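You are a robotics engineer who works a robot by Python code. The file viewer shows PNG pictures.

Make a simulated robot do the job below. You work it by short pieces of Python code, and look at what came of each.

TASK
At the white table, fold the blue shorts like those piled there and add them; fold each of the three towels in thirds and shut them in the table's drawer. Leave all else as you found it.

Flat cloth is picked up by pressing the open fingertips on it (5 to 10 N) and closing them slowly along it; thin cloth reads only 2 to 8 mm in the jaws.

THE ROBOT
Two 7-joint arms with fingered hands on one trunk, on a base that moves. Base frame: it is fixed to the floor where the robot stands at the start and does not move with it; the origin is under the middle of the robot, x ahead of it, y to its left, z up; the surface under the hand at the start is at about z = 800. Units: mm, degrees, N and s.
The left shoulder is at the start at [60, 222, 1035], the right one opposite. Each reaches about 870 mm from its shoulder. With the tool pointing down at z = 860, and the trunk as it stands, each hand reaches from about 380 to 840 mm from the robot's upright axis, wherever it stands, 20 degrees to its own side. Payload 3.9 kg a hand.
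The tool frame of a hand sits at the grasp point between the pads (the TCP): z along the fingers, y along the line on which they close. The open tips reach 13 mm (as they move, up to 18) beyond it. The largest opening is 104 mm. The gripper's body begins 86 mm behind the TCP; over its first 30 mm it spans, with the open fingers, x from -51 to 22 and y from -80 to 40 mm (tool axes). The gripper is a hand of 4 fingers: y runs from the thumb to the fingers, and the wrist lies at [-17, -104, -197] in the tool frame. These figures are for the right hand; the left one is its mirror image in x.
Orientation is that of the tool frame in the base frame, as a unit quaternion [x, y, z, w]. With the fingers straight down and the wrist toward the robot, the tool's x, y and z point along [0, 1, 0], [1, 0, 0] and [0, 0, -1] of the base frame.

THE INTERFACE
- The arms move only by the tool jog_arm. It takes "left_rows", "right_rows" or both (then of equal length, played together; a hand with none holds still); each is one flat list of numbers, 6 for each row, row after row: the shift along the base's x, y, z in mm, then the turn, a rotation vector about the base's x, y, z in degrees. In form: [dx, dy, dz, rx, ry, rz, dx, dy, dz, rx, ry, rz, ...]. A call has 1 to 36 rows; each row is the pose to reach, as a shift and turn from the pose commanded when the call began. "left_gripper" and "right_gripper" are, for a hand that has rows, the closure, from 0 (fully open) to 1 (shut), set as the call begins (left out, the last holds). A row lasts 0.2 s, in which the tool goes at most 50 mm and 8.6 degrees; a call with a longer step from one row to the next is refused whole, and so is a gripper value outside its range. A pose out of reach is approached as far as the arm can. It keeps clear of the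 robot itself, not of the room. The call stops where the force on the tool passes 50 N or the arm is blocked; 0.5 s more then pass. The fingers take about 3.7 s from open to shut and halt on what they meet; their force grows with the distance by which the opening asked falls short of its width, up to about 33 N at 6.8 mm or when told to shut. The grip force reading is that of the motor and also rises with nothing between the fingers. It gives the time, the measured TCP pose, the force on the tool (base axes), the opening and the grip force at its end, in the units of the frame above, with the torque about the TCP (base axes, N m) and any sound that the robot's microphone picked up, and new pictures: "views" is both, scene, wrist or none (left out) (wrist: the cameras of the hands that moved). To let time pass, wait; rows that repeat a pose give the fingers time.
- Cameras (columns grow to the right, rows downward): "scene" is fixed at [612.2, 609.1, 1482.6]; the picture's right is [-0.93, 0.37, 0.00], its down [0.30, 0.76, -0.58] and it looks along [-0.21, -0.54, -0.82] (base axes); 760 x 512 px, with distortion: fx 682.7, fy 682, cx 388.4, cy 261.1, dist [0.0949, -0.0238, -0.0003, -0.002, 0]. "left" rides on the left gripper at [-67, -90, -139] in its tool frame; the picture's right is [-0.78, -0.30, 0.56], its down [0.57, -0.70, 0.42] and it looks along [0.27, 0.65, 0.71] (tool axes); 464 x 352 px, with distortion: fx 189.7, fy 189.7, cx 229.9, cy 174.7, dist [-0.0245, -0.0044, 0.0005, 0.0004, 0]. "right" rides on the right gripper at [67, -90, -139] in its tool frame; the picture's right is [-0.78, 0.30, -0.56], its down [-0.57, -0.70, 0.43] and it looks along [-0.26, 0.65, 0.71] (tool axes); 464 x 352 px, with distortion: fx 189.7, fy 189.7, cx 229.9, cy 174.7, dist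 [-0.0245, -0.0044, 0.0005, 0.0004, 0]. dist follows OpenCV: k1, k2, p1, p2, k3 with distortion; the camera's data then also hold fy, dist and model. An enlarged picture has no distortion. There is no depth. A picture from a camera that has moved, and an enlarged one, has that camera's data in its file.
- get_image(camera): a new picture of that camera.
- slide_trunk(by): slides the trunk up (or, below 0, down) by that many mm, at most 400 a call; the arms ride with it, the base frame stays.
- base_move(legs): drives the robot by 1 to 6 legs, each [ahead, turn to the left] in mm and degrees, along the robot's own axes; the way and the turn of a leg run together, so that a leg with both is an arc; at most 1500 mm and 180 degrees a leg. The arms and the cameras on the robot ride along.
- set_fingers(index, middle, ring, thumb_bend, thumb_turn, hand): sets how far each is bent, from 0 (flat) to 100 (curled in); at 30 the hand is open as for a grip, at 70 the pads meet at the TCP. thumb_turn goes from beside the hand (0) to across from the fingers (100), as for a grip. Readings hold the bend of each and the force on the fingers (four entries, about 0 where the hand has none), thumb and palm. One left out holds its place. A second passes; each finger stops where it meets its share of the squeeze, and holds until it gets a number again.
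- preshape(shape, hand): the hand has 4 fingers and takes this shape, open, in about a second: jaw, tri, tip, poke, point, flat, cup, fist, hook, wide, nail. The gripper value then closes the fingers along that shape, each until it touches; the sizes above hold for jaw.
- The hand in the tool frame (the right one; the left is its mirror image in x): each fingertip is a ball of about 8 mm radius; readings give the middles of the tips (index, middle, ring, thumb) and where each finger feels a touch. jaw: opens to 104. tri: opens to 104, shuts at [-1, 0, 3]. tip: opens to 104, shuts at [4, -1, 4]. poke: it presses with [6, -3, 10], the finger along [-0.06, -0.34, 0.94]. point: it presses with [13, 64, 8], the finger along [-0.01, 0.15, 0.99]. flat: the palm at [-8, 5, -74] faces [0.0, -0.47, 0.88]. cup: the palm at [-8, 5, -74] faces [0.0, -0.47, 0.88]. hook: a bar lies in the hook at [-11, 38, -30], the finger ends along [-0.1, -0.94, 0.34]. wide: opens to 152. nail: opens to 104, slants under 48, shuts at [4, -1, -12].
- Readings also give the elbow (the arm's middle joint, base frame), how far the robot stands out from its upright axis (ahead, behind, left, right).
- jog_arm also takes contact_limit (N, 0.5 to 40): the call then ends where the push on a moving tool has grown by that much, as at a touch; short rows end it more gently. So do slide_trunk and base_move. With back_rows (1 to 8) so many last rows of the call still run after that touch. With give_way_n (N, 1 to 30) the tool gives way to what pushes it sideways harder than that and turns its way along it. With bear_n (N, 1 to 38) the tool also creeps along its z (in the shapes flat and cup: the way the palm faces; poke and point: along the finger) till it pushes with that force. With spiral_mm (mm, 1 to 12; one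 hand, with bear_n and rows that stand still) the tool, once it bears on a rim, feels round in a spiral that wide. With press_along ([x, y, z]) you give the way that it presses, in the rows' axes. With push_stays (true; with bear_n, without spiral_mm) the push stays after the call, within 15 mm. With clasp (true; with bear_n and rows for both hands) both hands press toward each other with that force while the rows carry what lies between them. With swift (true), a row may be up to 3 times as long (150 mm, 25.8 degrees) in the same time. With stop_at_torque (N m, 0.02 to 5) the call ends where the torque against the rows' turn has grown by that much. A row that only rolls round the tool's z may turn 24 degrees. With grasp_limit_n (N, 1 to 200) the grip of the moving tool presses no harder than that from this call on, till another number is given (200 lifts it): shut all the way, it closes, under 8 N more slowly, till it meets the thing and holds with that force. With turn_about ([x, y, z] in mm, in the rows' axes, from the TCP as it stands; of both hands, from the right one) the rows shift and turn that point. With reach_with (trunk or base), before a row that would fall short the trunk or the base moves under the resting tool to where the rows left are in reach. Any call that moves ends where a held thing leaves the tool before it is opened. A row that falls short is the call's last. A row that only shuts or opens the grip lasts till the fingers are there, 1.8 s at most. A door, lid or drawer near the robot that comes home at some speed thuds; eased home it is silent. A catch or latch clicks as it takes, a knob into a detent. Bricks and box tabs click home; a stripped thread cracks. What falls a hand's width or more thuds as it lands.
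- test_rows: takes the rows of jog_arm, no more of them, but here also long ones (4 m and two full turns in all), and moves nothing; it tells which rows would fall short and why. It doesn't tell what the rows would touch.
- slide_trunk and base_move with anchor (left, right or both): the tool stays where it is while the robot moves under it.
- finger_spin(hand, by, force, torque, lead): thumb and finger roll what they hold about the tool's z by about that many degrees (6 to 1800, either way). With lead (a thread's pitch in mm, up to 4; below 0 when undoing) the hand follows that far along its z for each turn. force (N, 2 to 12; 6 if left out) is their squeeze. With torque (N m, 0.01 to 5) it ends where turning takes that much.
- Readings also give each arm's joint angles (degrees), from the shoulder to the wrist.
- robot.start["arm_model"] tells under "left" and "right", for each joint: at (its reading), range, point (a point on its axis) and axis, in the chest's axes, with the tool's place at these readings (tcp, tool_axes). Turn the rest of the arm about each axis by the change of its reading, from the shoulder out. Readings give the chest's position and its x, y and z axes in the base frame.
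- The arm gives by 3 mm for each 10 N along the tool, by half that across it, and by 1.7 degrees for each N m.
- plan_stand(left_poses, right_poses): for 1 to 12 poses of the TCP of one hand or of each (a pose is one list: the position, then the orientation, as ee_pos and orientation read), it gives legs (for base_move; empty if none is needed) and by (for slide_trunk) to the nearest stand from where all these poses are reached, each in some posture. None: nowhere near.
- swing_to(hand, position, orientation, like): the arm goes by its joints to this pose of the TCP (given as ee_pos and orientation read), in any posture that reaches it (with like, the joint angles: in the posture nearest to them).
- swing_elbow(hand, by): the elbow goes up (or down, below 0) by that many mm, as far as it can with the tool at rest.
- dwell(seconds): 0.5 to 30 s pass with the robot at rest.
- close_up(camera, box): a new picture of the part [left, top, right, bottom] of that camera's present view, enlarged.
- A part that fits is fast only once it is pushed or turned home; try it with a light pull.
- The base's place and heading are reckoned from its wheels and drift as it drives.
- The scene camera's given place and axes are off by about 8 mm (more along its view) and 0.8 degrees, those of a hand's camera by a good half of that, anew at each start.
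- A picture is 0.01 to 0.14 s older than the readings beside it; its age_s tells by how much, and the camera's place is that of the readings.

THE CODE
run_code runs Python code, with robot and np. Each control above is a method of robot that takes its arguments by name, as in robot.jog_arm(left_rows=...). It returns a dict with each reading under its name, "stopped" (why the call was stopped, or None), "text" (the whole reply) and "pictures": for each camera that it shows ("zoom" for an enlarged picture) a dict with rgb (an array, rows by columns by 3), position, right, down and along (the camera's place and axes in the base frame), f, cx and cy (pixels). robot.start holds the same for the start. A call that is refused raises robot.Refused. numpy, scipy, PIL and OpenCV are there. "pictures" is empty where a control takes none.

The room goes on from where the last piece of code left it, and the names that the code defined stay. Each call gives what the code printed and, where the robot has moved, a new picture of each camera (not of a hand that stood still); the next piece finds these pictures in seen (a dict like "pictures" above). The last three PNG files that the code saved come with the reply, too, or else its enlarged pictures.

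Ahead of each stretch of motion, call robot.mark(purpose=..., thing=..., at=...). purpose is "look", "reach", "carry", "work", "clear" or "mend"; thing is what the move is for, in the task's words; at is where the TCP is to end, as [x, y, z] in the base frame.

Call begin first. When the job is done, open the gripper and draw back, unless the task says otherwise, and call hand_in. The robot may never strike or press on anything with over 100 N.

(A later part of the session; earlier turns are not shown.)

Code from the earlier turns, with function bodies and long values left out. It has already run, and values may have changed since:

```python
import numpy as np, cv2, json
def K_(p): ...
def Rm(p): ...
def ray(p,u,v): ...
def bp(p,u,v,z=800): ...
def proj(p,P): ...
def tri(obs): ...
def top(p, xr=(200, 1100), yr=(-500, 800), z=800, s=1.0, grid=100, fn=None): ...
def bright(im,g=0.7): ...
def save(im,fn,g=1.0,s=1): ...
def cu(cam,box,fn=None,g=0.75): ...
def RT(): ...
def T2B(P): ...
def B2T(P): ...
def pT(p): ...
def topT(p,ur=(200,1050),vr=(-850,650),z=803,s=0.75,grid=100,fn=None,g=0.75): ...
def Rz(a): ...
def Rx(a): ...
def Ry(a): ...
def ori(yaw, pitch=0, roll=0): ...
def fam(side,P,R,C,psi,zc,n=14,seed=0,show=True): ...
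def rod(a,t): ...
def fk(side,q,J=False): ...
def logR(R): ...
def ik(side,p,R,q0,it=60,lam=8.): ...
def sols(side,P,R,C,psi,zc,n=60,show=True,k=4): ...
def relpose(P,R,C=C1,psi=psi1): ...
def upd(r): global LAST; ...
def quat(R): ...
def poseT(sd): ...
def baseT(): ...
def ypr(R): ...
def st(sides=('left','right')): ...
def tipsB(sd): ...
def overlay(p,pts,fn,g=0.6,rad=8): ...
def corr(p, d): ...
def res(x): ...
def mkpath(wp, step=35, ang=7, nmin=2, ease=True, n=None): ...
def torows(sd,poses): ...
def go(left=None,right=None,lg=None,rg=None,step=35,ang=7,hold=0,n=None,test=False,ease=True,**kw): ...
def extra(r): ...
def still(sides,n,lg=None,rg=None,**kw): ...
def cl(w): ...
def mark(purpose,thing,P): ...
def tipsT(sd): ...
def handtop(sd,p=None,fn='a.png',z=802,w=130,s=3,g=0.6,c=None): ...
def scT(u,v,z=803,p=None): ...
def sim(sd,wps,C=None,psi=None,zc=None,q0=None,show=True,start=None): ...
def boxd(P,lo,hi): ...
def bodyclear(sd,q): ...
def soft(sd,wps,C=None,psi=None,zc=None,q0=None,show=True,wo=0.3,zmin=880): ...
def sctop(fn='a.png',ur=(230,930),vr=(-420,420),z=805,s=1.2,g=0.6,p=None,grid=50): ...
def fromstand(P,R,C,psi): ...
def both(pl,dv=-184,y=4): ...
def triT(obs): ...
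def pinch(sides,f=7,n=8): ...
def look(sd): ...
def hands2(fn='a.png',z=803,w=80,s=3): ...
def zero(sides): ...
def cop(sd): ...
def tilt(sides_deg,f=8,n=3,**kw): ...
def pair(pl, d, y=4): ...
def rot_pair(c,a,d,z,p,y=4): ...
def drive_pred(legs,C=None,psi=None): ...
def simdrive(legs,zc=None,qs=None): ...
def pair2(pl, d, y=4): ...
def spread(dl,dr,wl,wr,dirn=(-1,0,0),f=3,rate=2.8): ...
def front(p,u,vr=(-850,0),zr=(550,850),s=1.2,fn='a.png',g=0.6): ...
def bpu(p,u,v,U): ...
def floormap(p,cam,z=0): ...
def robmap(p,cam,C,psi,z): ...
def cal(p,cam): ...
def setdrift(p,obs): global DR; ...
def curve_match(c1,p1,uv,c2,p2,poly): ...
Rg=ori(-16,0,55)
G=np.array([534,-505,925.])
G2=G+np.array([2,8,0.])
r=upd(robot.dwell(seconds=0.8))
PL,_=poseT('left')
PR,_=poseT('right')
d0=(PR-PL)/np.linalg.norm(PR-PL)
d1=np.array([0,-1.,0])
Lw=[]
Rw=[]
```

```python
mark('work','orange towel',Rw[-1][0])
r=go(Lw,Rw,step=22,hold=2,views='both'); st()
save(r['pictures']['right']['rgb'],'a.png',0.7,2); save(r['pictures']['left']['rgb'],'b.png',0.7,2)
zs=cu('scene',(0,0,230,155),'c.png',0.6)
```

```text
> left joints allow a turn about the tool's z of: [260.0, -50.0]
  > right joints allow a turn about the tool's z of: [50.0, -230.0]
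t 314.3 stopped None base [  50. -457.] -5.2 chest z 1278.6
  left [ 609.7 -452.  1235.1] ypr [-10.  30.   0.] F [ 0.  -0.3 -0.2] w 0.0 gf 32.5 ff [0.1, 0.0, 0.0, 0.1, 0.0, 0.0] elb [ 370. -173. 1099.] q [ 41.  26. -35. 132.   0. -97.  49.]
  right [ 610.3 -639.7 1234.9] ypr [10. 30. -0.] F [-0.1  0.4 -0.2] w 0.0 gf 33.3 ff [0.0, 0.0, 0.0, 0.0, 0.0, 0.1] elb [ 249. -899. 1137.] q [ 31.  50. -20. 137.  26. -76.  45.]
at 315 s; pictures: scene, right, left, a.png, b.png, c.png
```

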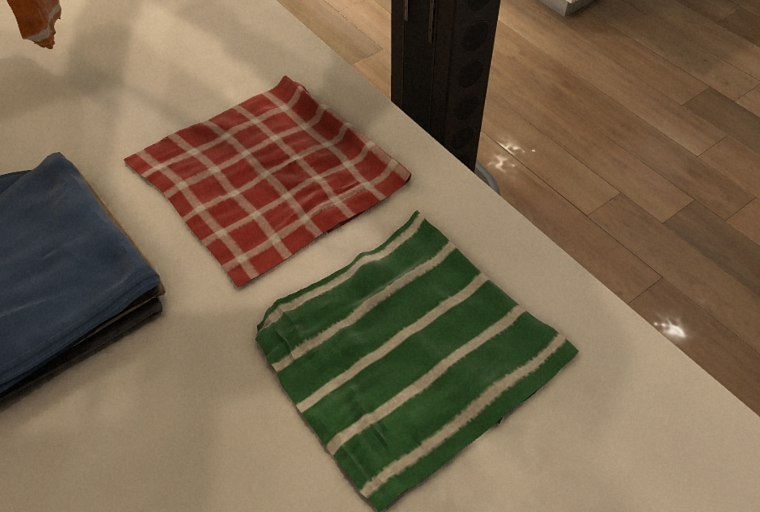

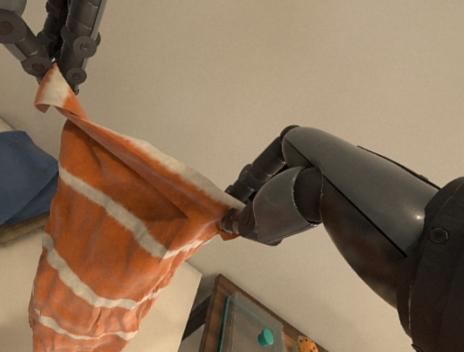

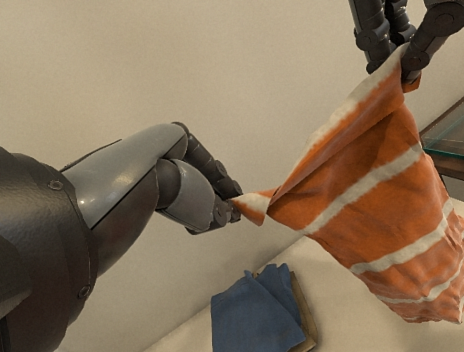

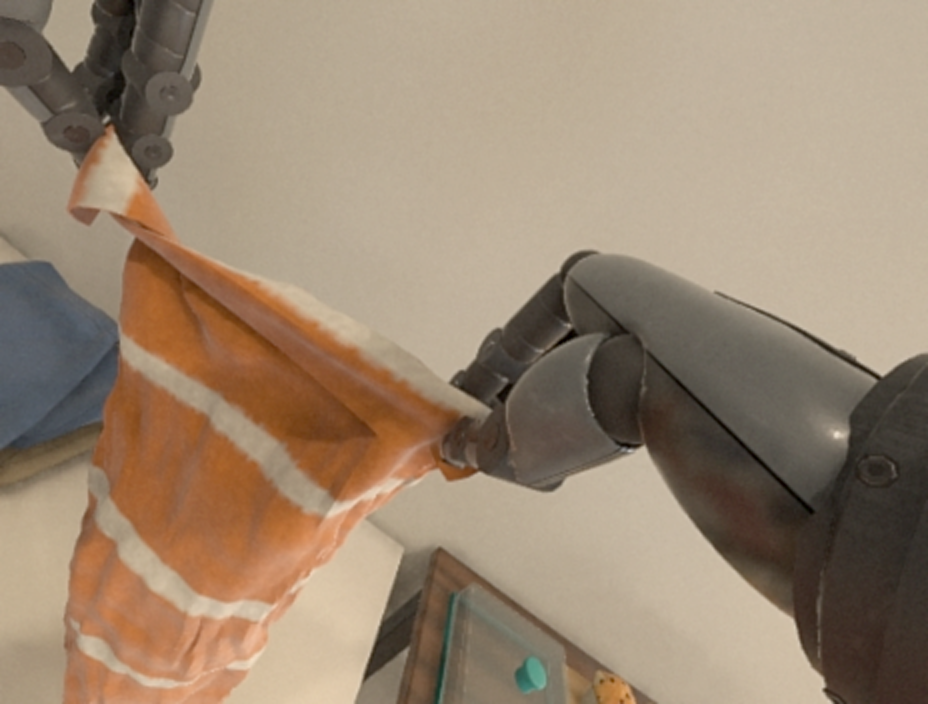

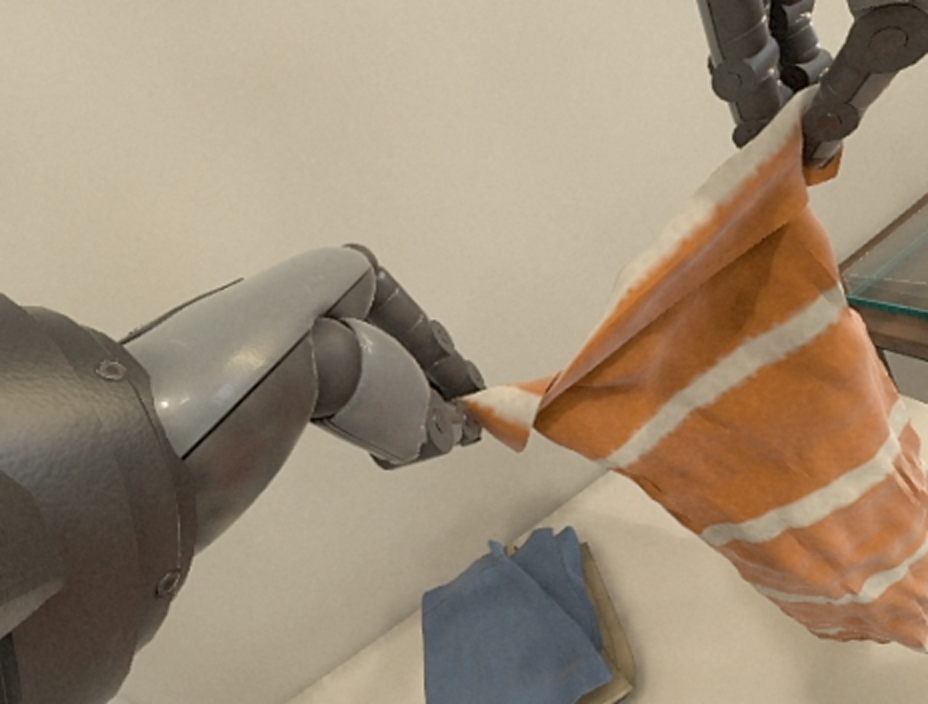

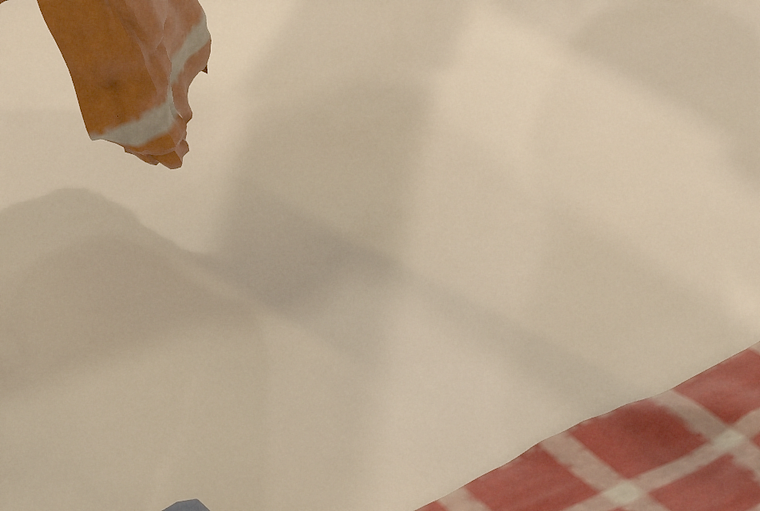

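```python
zl=cu('left',(280,170,464,352),'a.png',0.7)
zr=cu('right',(0,190,200,352),'b.png',0.7)
zr2=cu('right',(10,40,130,150),'c.png',0.7)
```

```text
at 317 s; pictures: a.png, b.png, c.png
```

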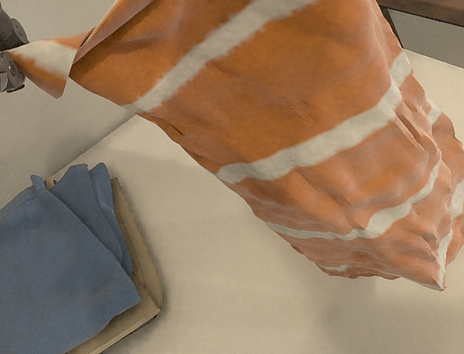

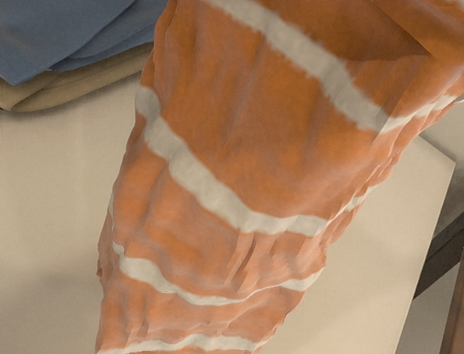

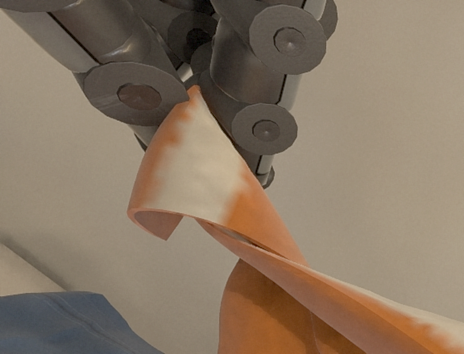

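```python
A=lambda *x: np.array(x,float)
Rw=[(A(625,-640,1245),ori(10,30)),(A(820,-725,1290),ori(12,40)),(A(825,-727,1245),ori(12,40)),(A(705,-625,1180),ori(16,34)),(A(590,-525,1160),ori(20,26))]
Lw=[(A(606,-450,1243),ori(-10,30)),(A(570,-390,1190),ori(-5,24,-10)),(A(555,-385,1150),ori(0,20,-18)),(A(515,-385,1060),ori(12,10,-36)),(A(480,-400,985),ori(25,0,-55))]
q=sim('left',Lw); print(bodyclear('left',q).min()); q=sim('right',Rw)
go(Lw,Rw,step=25,test=True)
```

```text
left [ 606. -450. 1243.] [-10.  30.  -0.] [ 41.  27. -34. 132.   1. -98.  48.] err 0 0 elb [ 370. -175. 1102.] wr(rob) [366.  89.  82.]
left [ 570. -390. 1190.] [ -5.  24. -10.] [ 19.  10. -22. 141.  -5. -97.  31.] err 0 0 elb [ 270. -221. 1017.] wr(rob) [338. 163.  43.]
left [ 555. -385. 1150.] [  0.  20. -18.] [  7. -12. -20. 142. -15. -91.  18.] err 0 0 elb [ 194. -317. 1003.] wr(rob) [330. 179.   6.]
left [ 515. -385. 1060.] [ 12.  10. -36.] [-16. -12. -24. 142. -10. -74.  32.] err 16 2 elb [  84. -308. 1001.] wr(rob) [310. 189. -91.]
left [ 480. -400.  985.] [ 25.   0. -55.] [-13.  59. -47. 136. -34. -43. 141.] err 0 0 elb [ 127.   -1. 1114.] wr(rob) [ 247.  190. -195.]
78.99221942126835
right [ 625. -640. 1245.] [10. 30.  0.] [ 35.  50. -21. 133.  28. -75.  44.] err 0 0 elb [ 260. -894. 1146.] wr(rob) [ 411. -196.   84.]
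right [ 820. -725. 1290.] [12. 40.  0.] [ 54.  44. -23.  88.  39. -46.  22.] err 0 0 elb [ 329. -860. 1195.] wr(rob) [ 599. -275.   95.]
right [ 825. -727. 1245.] [12. 40.  0.] [ 49.  43. -24.  88.  36. -41.  22.] err 0 0 elb [ 320. -858. 1174.] wr(rob) [ 604. -276.   50.]
right [ 705. -625. 1180.] [16. 34.  0.] [ 34.  41. -27. 116.  22. -55.  35.] err 0 0 elb [ 267. -863. 1112.] wr(rob) [ 490. -195.    6.]
right [ 590. -525. 1160.] [20. 26.  0.] [ 33.  37. -38. 133.  15. -75.  43.] err 0 0 elb [ 267. -841. 1093.] wr(rob) [ 388. -111.   12.]
27 rows: left hand would fall short: row 14, 15, 16, 17, 18, 19, 20, 21, 22, 23, 24, 25, 26, 27 (row 14: the arm would meet the robot's body; short by 5.0 mm and 1.0 degrees; another posture of the arm reaches the last pose; with reach_with the robot looks for a place from which the rows are in reach)
left fingertips at the last pose, as now bent (base frame): [[579.0, -254.0, 988.0], [572.0, -247.0, 973.0], [561.0, -238.0, 961.0], [568.0, -253.0, 980.0]]
right fingertips at the last pose, as now bent (base frame): [[711.0, -331.0, 1157.0], [724.0, -344.0, 1156.0], [730.0, -362.0, 1160.0], [709.0, -346.0, 1153.0]]
at 317 s; pictures: scene
```

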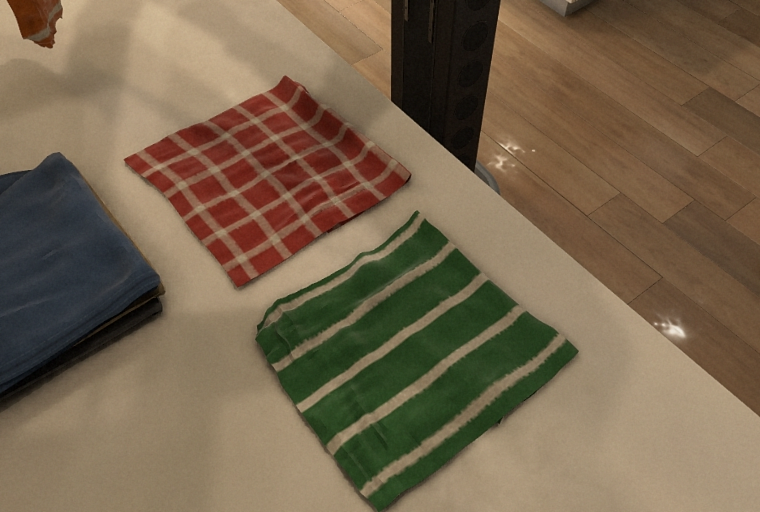

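```python
Rw=[(A(625,-640,1245),ori(10,30)),(A(850,-725,1290),ori(12,42)),(A(855,-727,1245),ori(12,42)),(A(740,-628,1180),ori(16,34)),(A(625,-530,1160),ori(20,26))]
Lw=[(A(606,-450,1243),ori(-10,30)),(A(600,-410,1140),ori(-8,18,-8)),(A(595,-408,1100),ori(-6,14,-14)),(A(570,-410,1020),ori(0,7,-32)),(A(540,-420,970),ori(8,0,-50))]
q=sim('left',Lw+[(A(570,-500,925),ori(20,0,-50))]); print(bodyclear('left',q).min()); q=sim('right',Rw)
r=go(Lw,Rw,step=25,test=True)
```

```text
left [ 606. -450. 1243.] [-10.  30.  -0.] [ 41.  27. -34. 132.   1. -98.  48.] err 0 0 elb [ 370. -175. 1102.] wr(rob) [366.  89.  82.]
left [ 600. -410. 1140.] [-8. 18. -8.] [ 24.  29. -28. 134.   9. -90.  47.] err 0 0 elb [ 298. -139. 1053.] wr(rob) [387. 148.  12.]
left [ 595. -408. 1100.] [ -6.  14. -14.] [ 17.  28. -26. 133.  11. -84.  48.] err 0 0 elb [ 266. -136. 1037.] wr(rob) [393. 164. -23.]
left [ 570. -410. 1020.] [  0.   7. -32.] [ -0.  23. -23. 132.  15. -68.  51.] err 0 0 elb [ 174. -139. 1009.] wr(rob) [ 380.  200. -115.]
left [ 540. -420.  970.] [  8.  -0. -50.] [-15.  17. -22. 130.  19. -51.  55.] err 0 0 elb [  93. -165. 1002.] wr(rob) [ 346.  214. -195.]
left [ 570. -500.  925.] [ 20.   0. -50.] [-15.  -6. -30. 112. -13. -43.  65.] err 0 0 elb [  89. -280.  995.] wr(rob) [ 358.  105. -240.]
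52.29578495053039
right [ 625. -640. 1245.] [10. 30.  0.] [ 35.  50. -21. 133.  28. -75.  44.] err 0 0 elb [ 260. -894. 1146.] wr(rob) [ 411. -196.   84.]
right [ 850. -725. 1290.] [12. 42. -0.] [ 57.  42. -25.  80.  39. -41.  20.] err 0 0 elb [ 344. -845. 1203.] wr(rob) [ 626. -273.   88.]
right [ 855. -727. 1245.] [12. 42. -0.] [ 53.  40. -26.  79.  36. -36.  20.] err 0 0 elb [ 337. -843. 1183.] wr(rob) [ 631. -274.   43.]
right [ 740. -628. 1180.] [16. 34.  0.] [ 38.  39. -28. 108.  24. -52.  33.] err 0 0 elb [ 287. -852. 1122.] wr(rob) [ 525. -195.    6.]
right [ 625. -530. 1160.] [20. 26.  0.] [ 35.  36. -36. 127.  18. -71.  41.] err 0 0 elb [ 280. -837. 1100.] wr(rob) [ 423. -113.   12.]
28 rows: every row is in reach
left fingertips at the last pose, as now bent (base frame): [[640.0, -259.0, 973.0], [636.0, -249.0, 958.0], [628.0, -236.0, 948.0], [630.0, -253.0, 965.0]]
right fingertips at the last pose, as now bent (base frame): [[746.0, -326.0, 1157.0], [759.0, -339.0, 1156.0], [765.0, -357.0, 1160.0], [744.0, -341.0, 1153.0]]
at 317 s; pictures: scene
```

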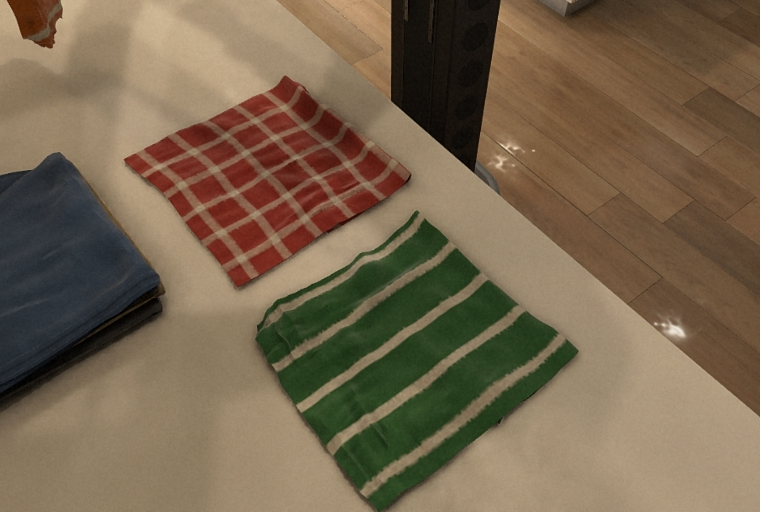

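```python
mark('mend','orange towel',A(606,-445,1243))
r=go([(A(606,-450,1243),ori(-10,30))],None,lg=cl(62),n=5,views='both'); st()
save(look('right')['rgb'],'a.png',0.7,1.5)
```

```text
> left joints allow a turn about the tool's z of: [260.0, -30.0]
t 318.5 stopped None base [  50. -457.] -5.2 chest z 1279.4
  left [ 606.2 -450.  1242.9] ypr [-10.  30.  -1.] F [-0.1 -0.3  0. ] w 60.8 gf 0.0 ff [0.0, 0.1, 0.0, 0.1, 0.1, 0.0] elb [ 373. -172. 1103.] q [ 41.  27. -34. 133.   1. -98.  49.]
  right [ 610.3 -639.3 1234.7] ypr [10. 30. -0.] F [-0.1  0.3 -0.1] w 0.0 gf 33.0 ff [0.0, 0.1, 0.1, 0.0, 0.0, 0.0] elb [ 248. -899. 1137.] q [ 31.  50. -20. 137.  26. -76.  45.]
at 319 s; pictures: scene, left, a.png
```

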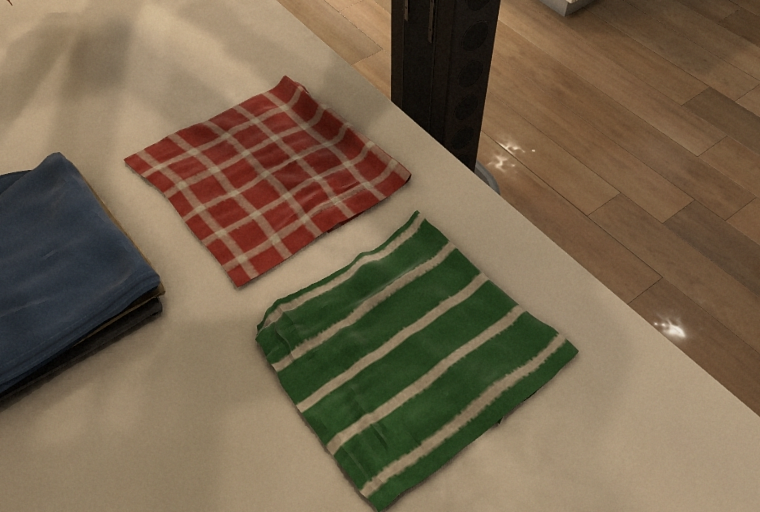

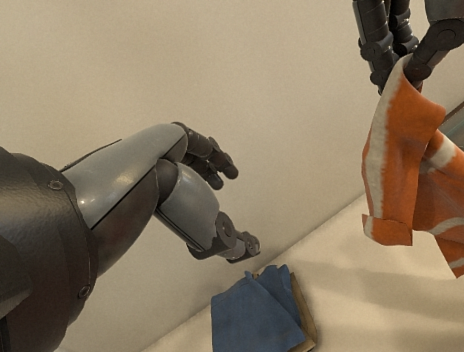

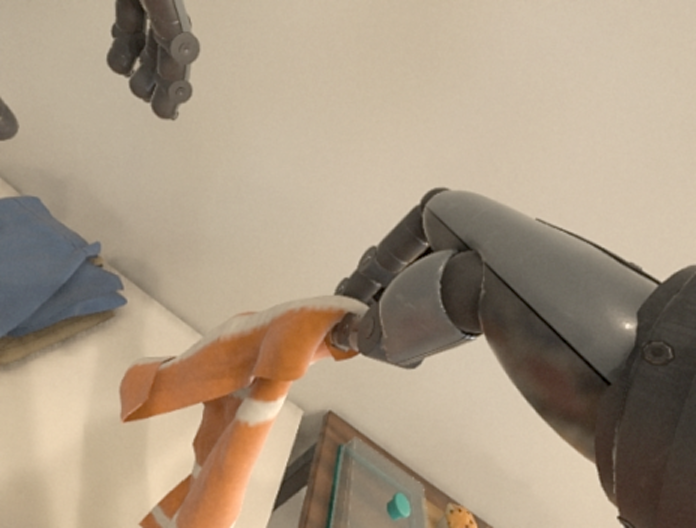

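```python
import time; time.sleep(2)
pl_=look('left'); pr_=look('right')
save(pl_['rgb'],'a.png',0.7,2); save(pr_['rgb'],'b.png',0.7,2)
```

```text
at 321 s; pictures: a.png, b.png
```

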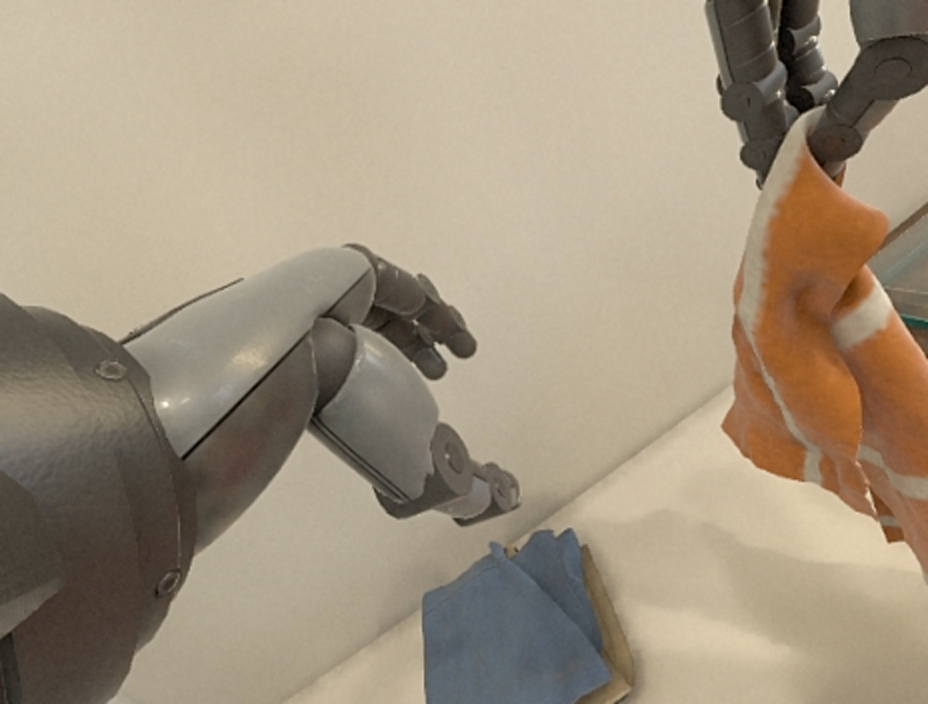

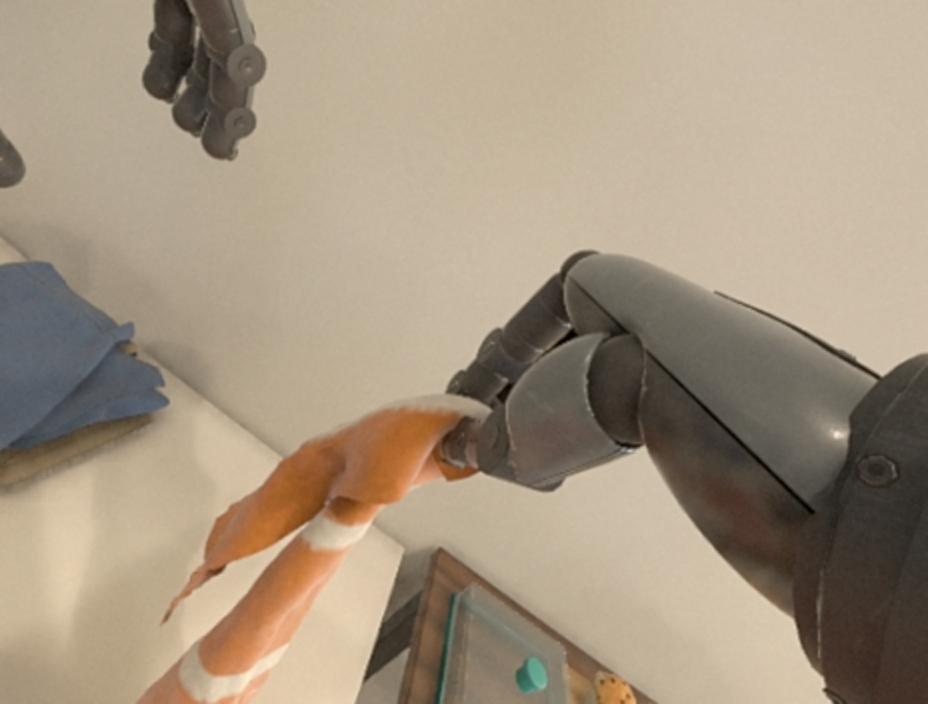

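```python
zl=cu('left',(350,180,464,290),'a.png',0.7)
zr=cu('right',(60,220,200,330),'b.png',0.7)
```

```text
at 323 s; pictures: a.png, b.png
```

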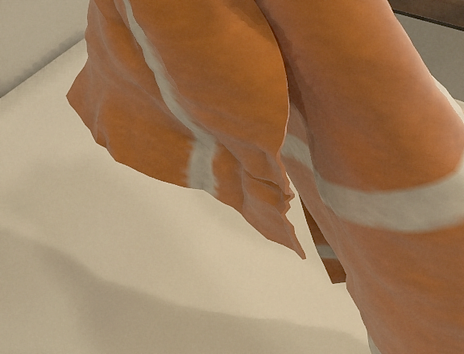

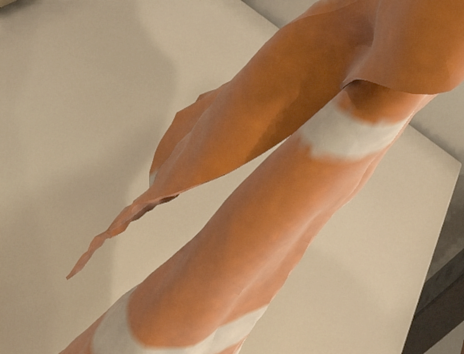

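```python
print(triT([('left',zl,305,259),('right',zr,67,278)]))
print(triT([('left',zl,66,96),('right',zr,200,95)]))
print(triT([('left',zl,203,189),('right',zr,151,180)]))
print(triT([('left',zl,115,161),('right',zr,172,120)]))
print(triT([('left',zl,243,216),('right',zr,128,207)]))
print(triT([('left',zl,291,200),('right',zr,170,198)]))
for px in [(305,259),(243,216),(203,189),(115,161),(66,96),(291,200),(285,130)]:
    r_=pT(cal(zl,'left')); d=ray(r_,*px); o=r_['position']
    print(px,[((o+d*t/np.linalg.norm(d)).round().tolist(),proj(cal(zr,'right'),T2B(o+d*t/np.linalg.norm(d)))[0].round().tolist()) for t in (290,320,350,380)])
```

```text
(array([ 590., -580., 1032.]), array([2.2, 2.2]))
(array([ 653., -568., 1079.]), array([13.3, 13.3]))
(array([ 625., -578., 1042.]), array([1.1, 1.1]))
(array([ 654., -566., 1042.]), array([3.9, 3.9]))
(array([ 612., -579., 1039.]), array([0.5, 0.5]))
(array([ 603., -589., 1060.]), array([6.8, 6.8]))
(305, 259) [([572.0, -567.0, 1072.0], [35.0, 237.0]), ([585.0, -575.0, 1047.0], [65.0, 256.0]), ([598.0, -584.0, 1021.0], [89.0, 272.0]), ([611.0, -593.0, 995.0], [109.0, 285.0])]
(243, 216) [([587.0, -565.0, 1080.0], [83.0, 180.0]), ([602.0, -574.0, 1055.0], [111.0, 199.0]), ([616.0, -582.0, 1030.0], [133.0, 215.0]), ([631.0, -590.0, 1005.0], [151.0, 227.0])]
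(203, 189) [([598.0, -564.0, 1086.0], [112.0, 144.0]), ([613.0, -572.0, 1062.0], [139.0, 162.0]), ([629.0, -580.0, 1037.0], [160.0, 177.0]), ([644.0, -588.0, 1013.0], [177.0, 190.0])]
(115, 161) [([618.0, -550.0, 1096.0], [138.0, 69.0]), ([635.0, -557.0, 1072.0], [162.0, 87.0]), ([653.0, -564.0, 1049.0], [182.0, 101.0]), ([671.0, -571.0, 1026.0], [198.0, 113.0])]
(66, 96) [([638.0, -556.0, 1114.0], [209.0, 16.0]), ([658.0, -563.0, 1093.0], [231.0, 33.0]), ([678.0, -571.0, 1072.0], [249.0, 47.0]), ([697.0, -578.0, 1050.0], [264.0, 58.0])]
(291, 200) [([582.0, -578.0, 1082.0], [106.0, 212.0]), ([596.0, -588.0, 1057.0], [133.0, 231.0]), ([610.0, -598.0, 1033.0], [156.0, 247.0]), ([624.0, -608.0, 1008.0], [175.0, 260.0])]
(285, 130) [([593.0, -594.0, 1095.0], [186.0, 191.0]), ([608.0, -605.0, 1072.0], [212.0, 209.0]), ([623.0, -617.0, 1048.0], [233.0, 225.0]), ([638.0, -628.0, 1025.0], [250.0, 237.0])]
at 323 s; pictures: none, as the robot has not moved
```

```python
PR,RR=poseT('right')
for dy,Pn in [(-40,A(640,-630,1265)),(-50,A(650,-680,1265))]:
    Rn=Rz(dy)@RR; q=sim('right',[(Pn,Rn)]); print('clr',bodyclear('right',q).min())
    Gl=Pn+Rz(dy)@(A(615,-587,1058)-PR)
    for Rl in [ori(35,10,-65),ori(25,10,-70)]:
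        q=sim('left',[(A(600,-450,1140),ori(5,20,-25)),(Gl-Rl[:,2]*70,Rl),(Gl,Rl)]); print(' clr',bodyclear('left',q).min().round(),'cam',(Gl+Rl@A(-67,-90,-139)).round(),'rcam',(Pn+Rn@A(67,-90,-139)).round())
```

```text
right [ 640. -630. 1265.] [-30.  30.  -0.] [  70.   50.  -56.  121.   20. -111.   87.] err 0 0 elb [ 351. -856. 1265.] wr(rob) [425. -54. 103.]
clr 210.19001211771428
left [ 600. -450. 1140.] [  5.  20. -25.] [ 20.  23. -32. 133.  -2. -82.  63.] err 0 0 elb [ 277. -162. 1033.] wr(rob) [375. 125. -14.]
left [ 636.7 -543.9 1117.4] [ 35.  10. -65.] [  9.   0. -38. 111. -39. -53. 106.] err 0 0 elb [ 205. -267.  997.] wr(rob) [ 385.   34. -113.]
left [ 677.3 -592.9 1088.3] [ 35.  10. -65.] [ 16.  -5. -37.  94. -44. -47. 114.] err 0 0 elb [ 235. -299. 1010.] wr(rob) [ 430.  -11. -142.]
 clr 65.0 cam [ 532. -576. 1190.] rcam [ 546. -498. 1340.]
left [ 600. -450. 1140.] [  5.  20. -25.] [ 20.  23. -32. 133.  -2. -82.  63.] err 0 0 elb [ 277. -162. 1033.] wr(rob) [375. 125. -14.]
left [ 645.7 -535.1 1111.9] [ 25.  10. -70.] [  5.   1. -31. 113. -20. -39.  91.] err 0 0 elb [ 192. -259.  994.] wr(rob) [ 408.   84. -135.]
left [ 677.3 -592.9 1088.3] [ 25.  10. -70.] [ 11.  -9. -30.  97. -29. -33.  95.] err 0 0 elb [ 212. -308. 1005.] wr(rob) [ 444.   29. -159.]
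 clr 61.0 cam [ 534. -541. 1181.] rcam [ 546. -498. 1340.]
right [ 650. -680. 1265.] [-40.  30.  -0.] [  74.   56.  -61.  118.   24. -113.   93.] err 0 0 elb [ 341. -871. 1290.] wr(rob) [453. -73. 103.]
clr 227.70618369972914
left [ 600. -450. 1140.] [  5.  20. -25.] [ 20.  23. -32. 133.  -2. -82.  63.] err 0 0 elb [ 277. -162. 1033.] wr(rob) [375. 125. -14.]
left [ 652.5 -601.  1117.4] [ 35.  10. -65.] [ 17.  -4. -40. 100. -43. -54. 113.] err 0 0 elb [ 238. -296. 1010.] wr(rob) [ 406.  -22. -113.]
left [ 693.1 -650.  1088.3] [ 35.  10. -65.] [ 25.  -9. -38.  81. -48. -49. 123.] err 0 0 elb [ 269. -326. 1030.] wr(rob) [ 451.  -67. -142.]
 clr 57.0 cam [ 548. -633. 1190.] rcam [ 581. -533. 1340.]
left [ 600. -450. 1140.] [  5.  20. -25.] [ 20.  23. -32. 133.  -2. -82.  63.] err 0 0 elb [ 277. -162. 1033.] wr(rob) [375. 125. -14.]
left [ 661.6 -592.1 1111.9] [ 25.  10. -70.] [ 12.  -4. -34. 102. -28. -38.  99.] err 0 0 elb [ 219. -290. 1003.] wr(rob) [ 429.   29. -135.]
left [ 693.1 -650.  1088.3] [ 25.  10. -70.] [ 19. -13. -30.  84. -39. -31. 106.] err 0 0 elb [ 239. -338. 1022.] wr(rob) [ 465.  -26. -159.]
 clr 46.0 cam [ 550. -598. 1181.] rcam [ 581. -533. 1340.]
at 323 s; pictures: none, as the robot has not moved
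```

```python
Rl=ori(32,10,-65)
Rw=[(A(635,-634,1255),ori(-9,35)),(A(660,-630,1262),ori(-28,40))]
Lw=[(A(600,-445,1160),ori(5,22,-25)),(A(628,-490,1122),Rl)]
q=sim('left',Lw); q=sim('right',Rw)
mark('reach','orange towel',A(690,-590,1085))
r=go(Lw,Rw,step=25,ang=6,views='both'); st()
time.sleep(1.5)
pl_=look('left'); pr_=look('right')
save(pl_['rgb'],'a.png',0.7,2); save(pr_['rgb'],'b.png',0.7,2)
```

```text
left [ 600. -445. 1160.] [  5.  22. -25.] [ 21.  23. -31. 134.  -1. -83.  62.] err 0 0 elb [ 283. -161. 1037.] wr(rob) [371. 130.   0.]
left [ 628. -490. 1122.] [ 32.  10. -65.] [  3.   4. -33. 121. -27. -51.  95.] err 0 0 elb [ 181. -240.  992.] wr(rob) [ 375.   97. -109.]
right [ 635. -634. 1255.] [-9. 35. -0.] [ 43.  44. -34. 129.   5. -90.  60.] err 0 0 elb [ 299. -864. 1150.] wr(rob) [ 399. -127.   77.]
right [ 660. -630. 1262.] [-28.  40.  -0.] [  54.   36.  -46.  116.  -11. -104.   70.] err 0 0 elb [ 345. -818. 1168.] wr(rob) [426. -53.  66.]
  > left joints allow a turn about the tool's z of: [340.0, -30.0]
  > right joints allow a turn about the tool's z of: [50.0, -270.0]
t 325.8 stopped None base [  50. -457.] -5.2 chest z 1278.2
  left [ 627.5 -490.1 1122.1] ypr [ 32.  10. -65.] F [-0.1  0.   0.5] w 60.8 gf 0.1 ff [0.0, 0.1, 0.0, 0.0, 0.1, 0.0] elb [ 205. -200.  997.] q [  6.  13. -36. 122. -28. -53. 105.]
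  right [ 660.  -629.4 1261.5] ypr [-28.  40.   0.] F [-0.1 -0.1 -0.4] w 0.0 gf 33.4 ff [0.0, 0.0, 0.0, 0.0, 0.1, 0.0] elb [ 349. -818. 1163.] q [  53.   36.  -45.  117.  -11. -105.   69.]
at 327 s; pictures: scene, right, left, a.png, b.png
```

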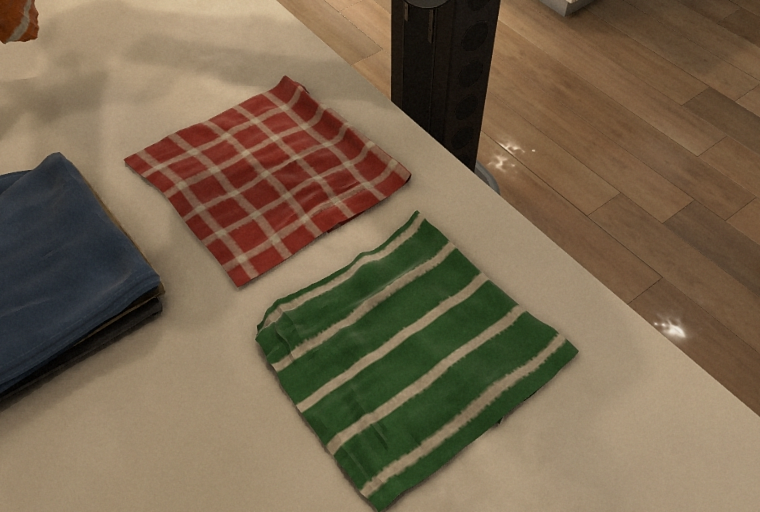

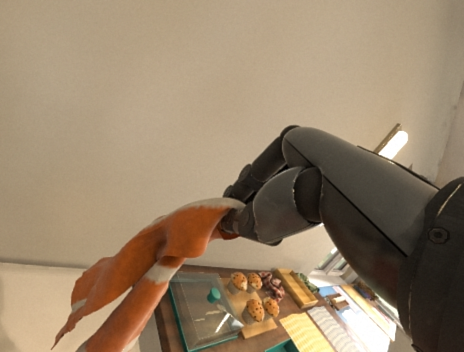

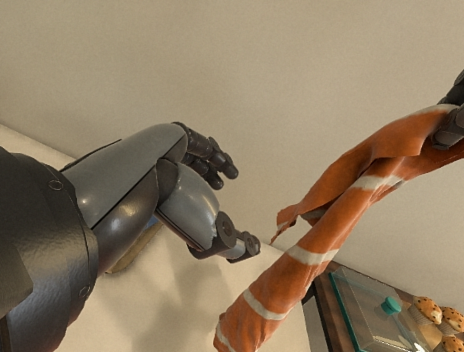

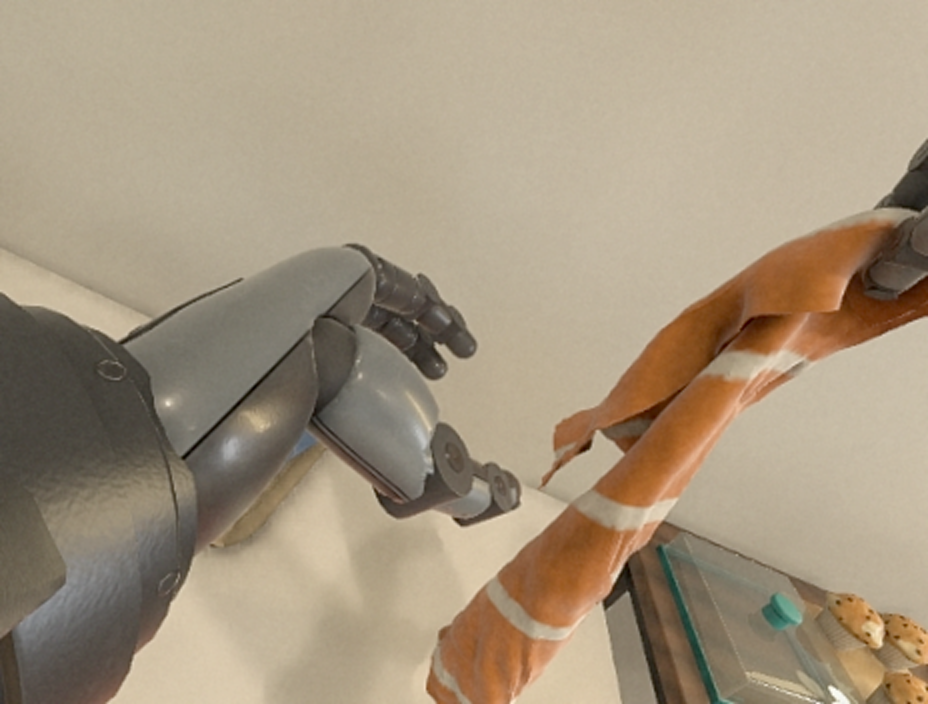

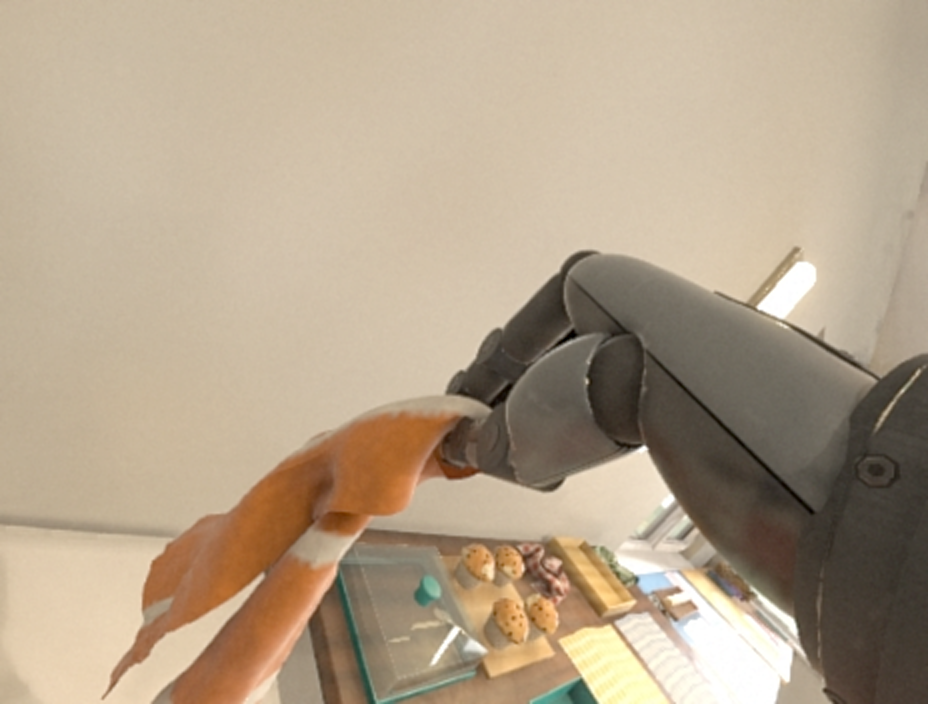

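```python
zl=cu('left',(255,170,345,260),'a.png',0.7)
zr=cu('right',(35,245,145,352),'b.png',0.7)
print(triT([('left',pl_,271.5,242.5),('right',pr_,51.5,349)]))
print(triT([('left',pl_,278,226),('right',pr_,72,306)]))
print(triT([('left',pl_,292,206),('right',pr_,104,258)]))
print(triT([('left',pl_,281,212),('right',pr_,80,278)]))
PR2,RR2=poseT('right'); print(PR2+Rz(-38)@(A(590,-580,1032)-PR))
```

```text
(array([ 666., -562., 1071.]), array([0.8, 0.8]))
(array([ 705., -576., 1071.]), array([0.5, 0.5]))
(array([ 764., -604., 1081.]), array([0.4, 0.4]))
(array([ 733., -579., 1079.]), array([0.4, 0.4]))
[ 680.6 -570.2 1058.8]
at 328 s; pictures: a.png, b.png
```

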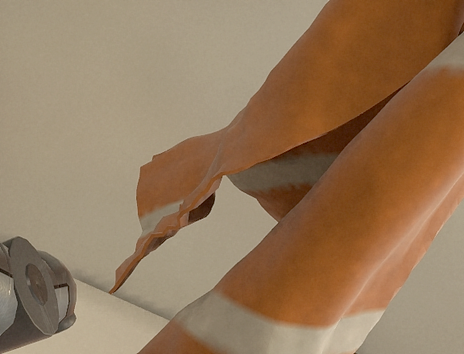

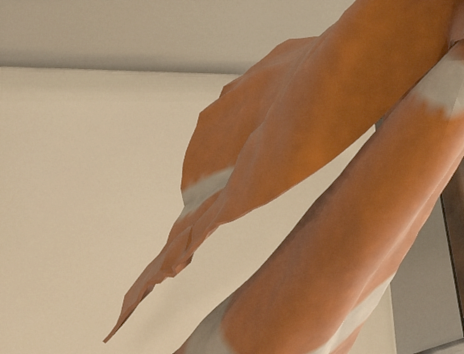

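```python
for l,r_ in [((110,293),(104,342)),((139,218),(182,192)),((142,234),(184,210)),((172,234),(174,276)),((224,177),(222,224)),((330,133),(300,182)),((118,268),(125,297))]:
    print(triT([('left',zl,*l),('right',zr,*r_)]))
print(Rl.round(2))
```

```text
(array([ 668., -564., 1063.]), array([0.8, 0.8]))
(array([ 706., -575., 1070.]), array([0.7, 0.7]))
(array([ 701., -577., 1067.]), array([0.7, 0.7]))
(array([ 665., -567., 1096.]), array([1.2, 1.2]))
(array([ 662., -567., 1124.]), array([1.2, 1.2]))
(array([ 651., -574., 1154.]), array([0.9, 0.9]))
(array([ 677., -565., 1067.]), array([0.9, 0.9]))
[[-0.1  0.8  0.5]
 [ 0.4  0.5 -0.7]
 [-0.9  0.2 -0.4]]
at 328 s; pictures: none, as the robot has not moved
```

```python
Rl=ori(45,3,-70); G=A(685,-571,1088)
Lw=[(A(640,-545,1100),Rl),(G,Rl)]
q=sim('left',Lw); print(bodyclear('left',q).min())
mark('reach','orange towel',G)
r=go(Lw,None,lg=cl(46),step=18,ang=5,views='both'); st()
zl=cu('left',(170,120,340,290),'a.png',0.7); zr=cu('right',(0,210,170,352),'b.png',0.7)
```

```text
left [ 640. -545. 1100.] [ 45.   3. -70.] [  7.  -4. -39. 105. -51. -55. 124.] err 0 0 elb [ 194. -286.  996.] wr(rob) [ 381.    5. -132.]
left [ 685. -571. 1088.] [ 45.   3. -70.] [ 15.  -7. -36.  93. -51. -52. 128.] err 0 0 elb [ 231. -305. 1008.] wr(rob) [ 428.  -17. -144.]
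61.4805906421676
  > left joints allow a turn about the tool's z of: [230.0, -40.0]
t 329.5 stopped None base [  50. -457.] -5.2 chest z 1278.3
  left [ 686.  -571.2 1088.1] ypr [ 45.   3. -70.] F [0.2 0.  0.5] w 45.4 gf 0.1 ff [0.0, 0.0, 0.0, 0.0, 0.0, 0.0] elb [ 303. -234. 1031.] q [ 27.  11. -50.  96. -39. -65. 144.]
  right [ 660.1 -629.7 1261.7] ypr [-28.  40.   0.] F [-0.5  0.1 -0.6] w 0.0 gf 32.6 ff [0.0, 0.0, 0.0, 0.0, 0.0, 0.1] elb [ 349. -819. 1164.] q [  53.   36.  -45.  117.  -11. -105.   69.]
at 330 s; pictures: scene, left, a.png, b.png
```

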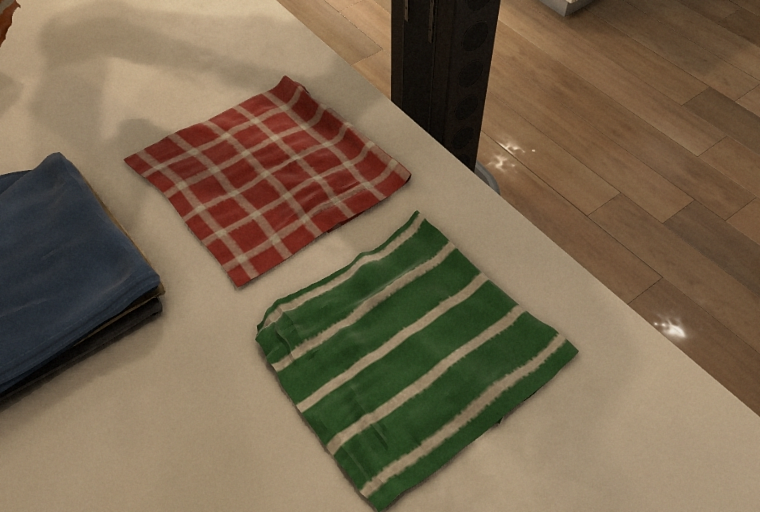

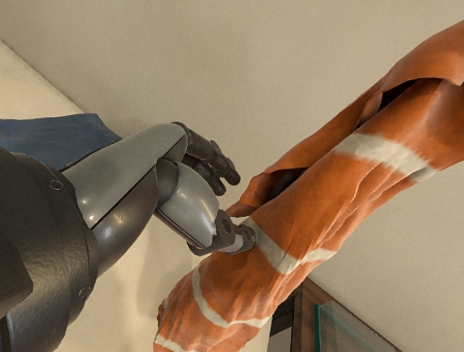

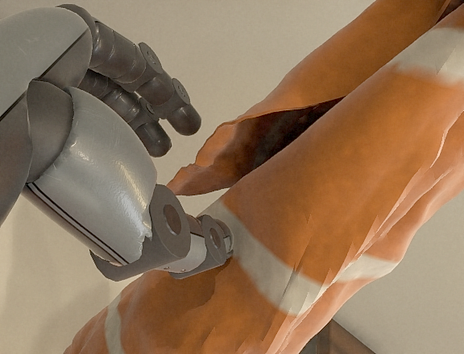

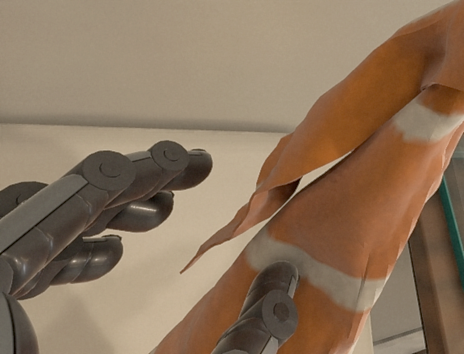

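```python
zl=cu('left',(205,150,295,260),'a.png',0.7); zr=cu('right',(50,255,130,335),'b.png',0.7)
print(tipsT('left').round())
```

```text
[[ 712. -556. 1098.]
 [ 708. -548. 1078.]
 [ 700. -540. 1059.]
 [ 666. -595. 1086.]]
at 332 s; pictures: a.png, b.png
```

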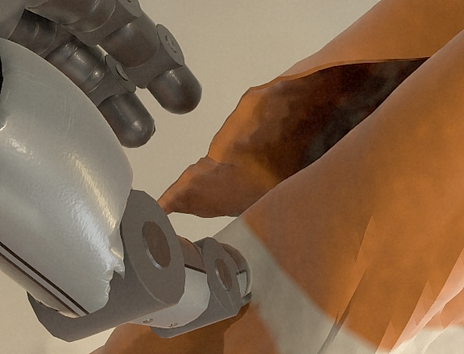

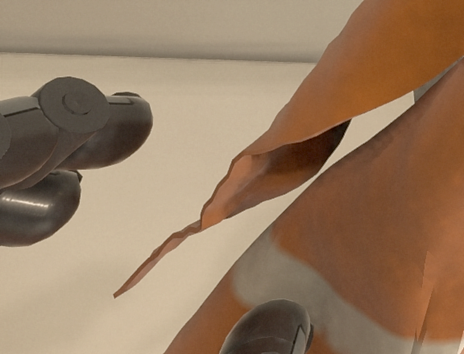

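```python
for nm,l,r_ in [('kink1',(207,157),(198,226)),('kink2',(249,90),(236,157)),('stripe top',(241,216),(274,228)),('stripe mid',(330,322),(385,318)),('index',(178,90),(118,128)),('tip?',(150,212),(114,296))]:
    print(nm,triT([('left',zl,*l),('right',zr,*r_)]))
overlay(cal(zr,'right'),list(tipsB('left'))+[T2B(G)],'a.png',0.7); overlay(cal(zl,'left'),list(tipsB('left'))+[T2B(G)],'b.png',0.7)
```

```text
kink1 (array([ 682., -572., 1103.]), array([0.4, 0.4]))
kink2 (array([ 681., -569., 1127.]), array([0.3, 0.3]))
stripe top (array([ 686., -592., 1093.]), array([1.3, 1.3]))
stripe mid (array([ 656., -615., 1104.]), array([1.4, 1.4]))
index (array([ 708., -554., 1101.]), array([1., 1.]))
tip? (array([ 688., -570., 1071.]), array([0.3, 0.3]))
at 332 s; pictures: a.png, b.png
```

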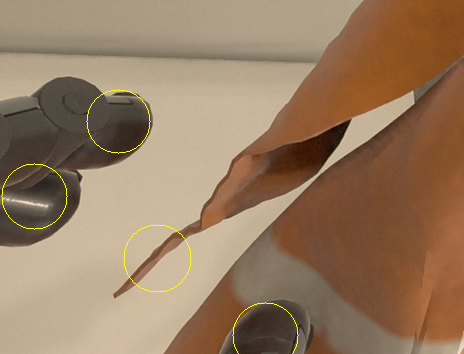

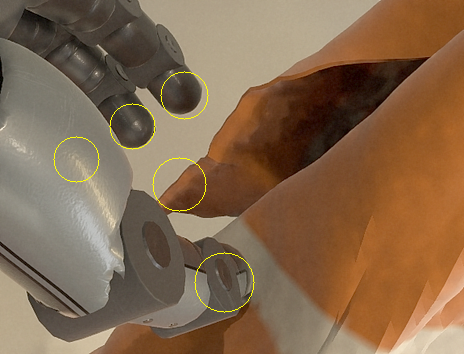

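```python
G=A(700,-565,1095)
r=go([(G,Rl)],None,lg=1,n=4,hold=9,views='both'); st()
zl=cu('left',(170,120,340,290),'a.png',0.7); zr=cu('right',(0,210,170,352),'b.png',0.7)
```

```text
> left joints allow a turn about the tool's z of: [230.0, -50.0]
t 336.2 stopped None base [  50. -457.] -5.2 chest z 1278.3
  left [ 699.9 -564.8 1095.3] ypr [ 45.   3. -70.] F [-0.   0.2  1. ] w 0.0 gf 32.8 ff [0.0, 0.0, 0.1, 0.0, 0.1, 0.0] elb [ 309. -231. 1035.] q [ 28.  12. -48.  95. -37. -63. 143.]
  right [ 660.  -629.3 1261.7] ypr [-28.  40.   0.] F [-0.3 -0.1 -0.7] w 0.0 gf 33.1 ff [0.0, 0.1, 0.0, 0.0, 0.0, 0.1] elb [ 349. -819. 1164.] q [  53.   36.  -45.  117.  -11. -105.   69.]
at 336 s; pictures: scene, left, a.png, b.png
```

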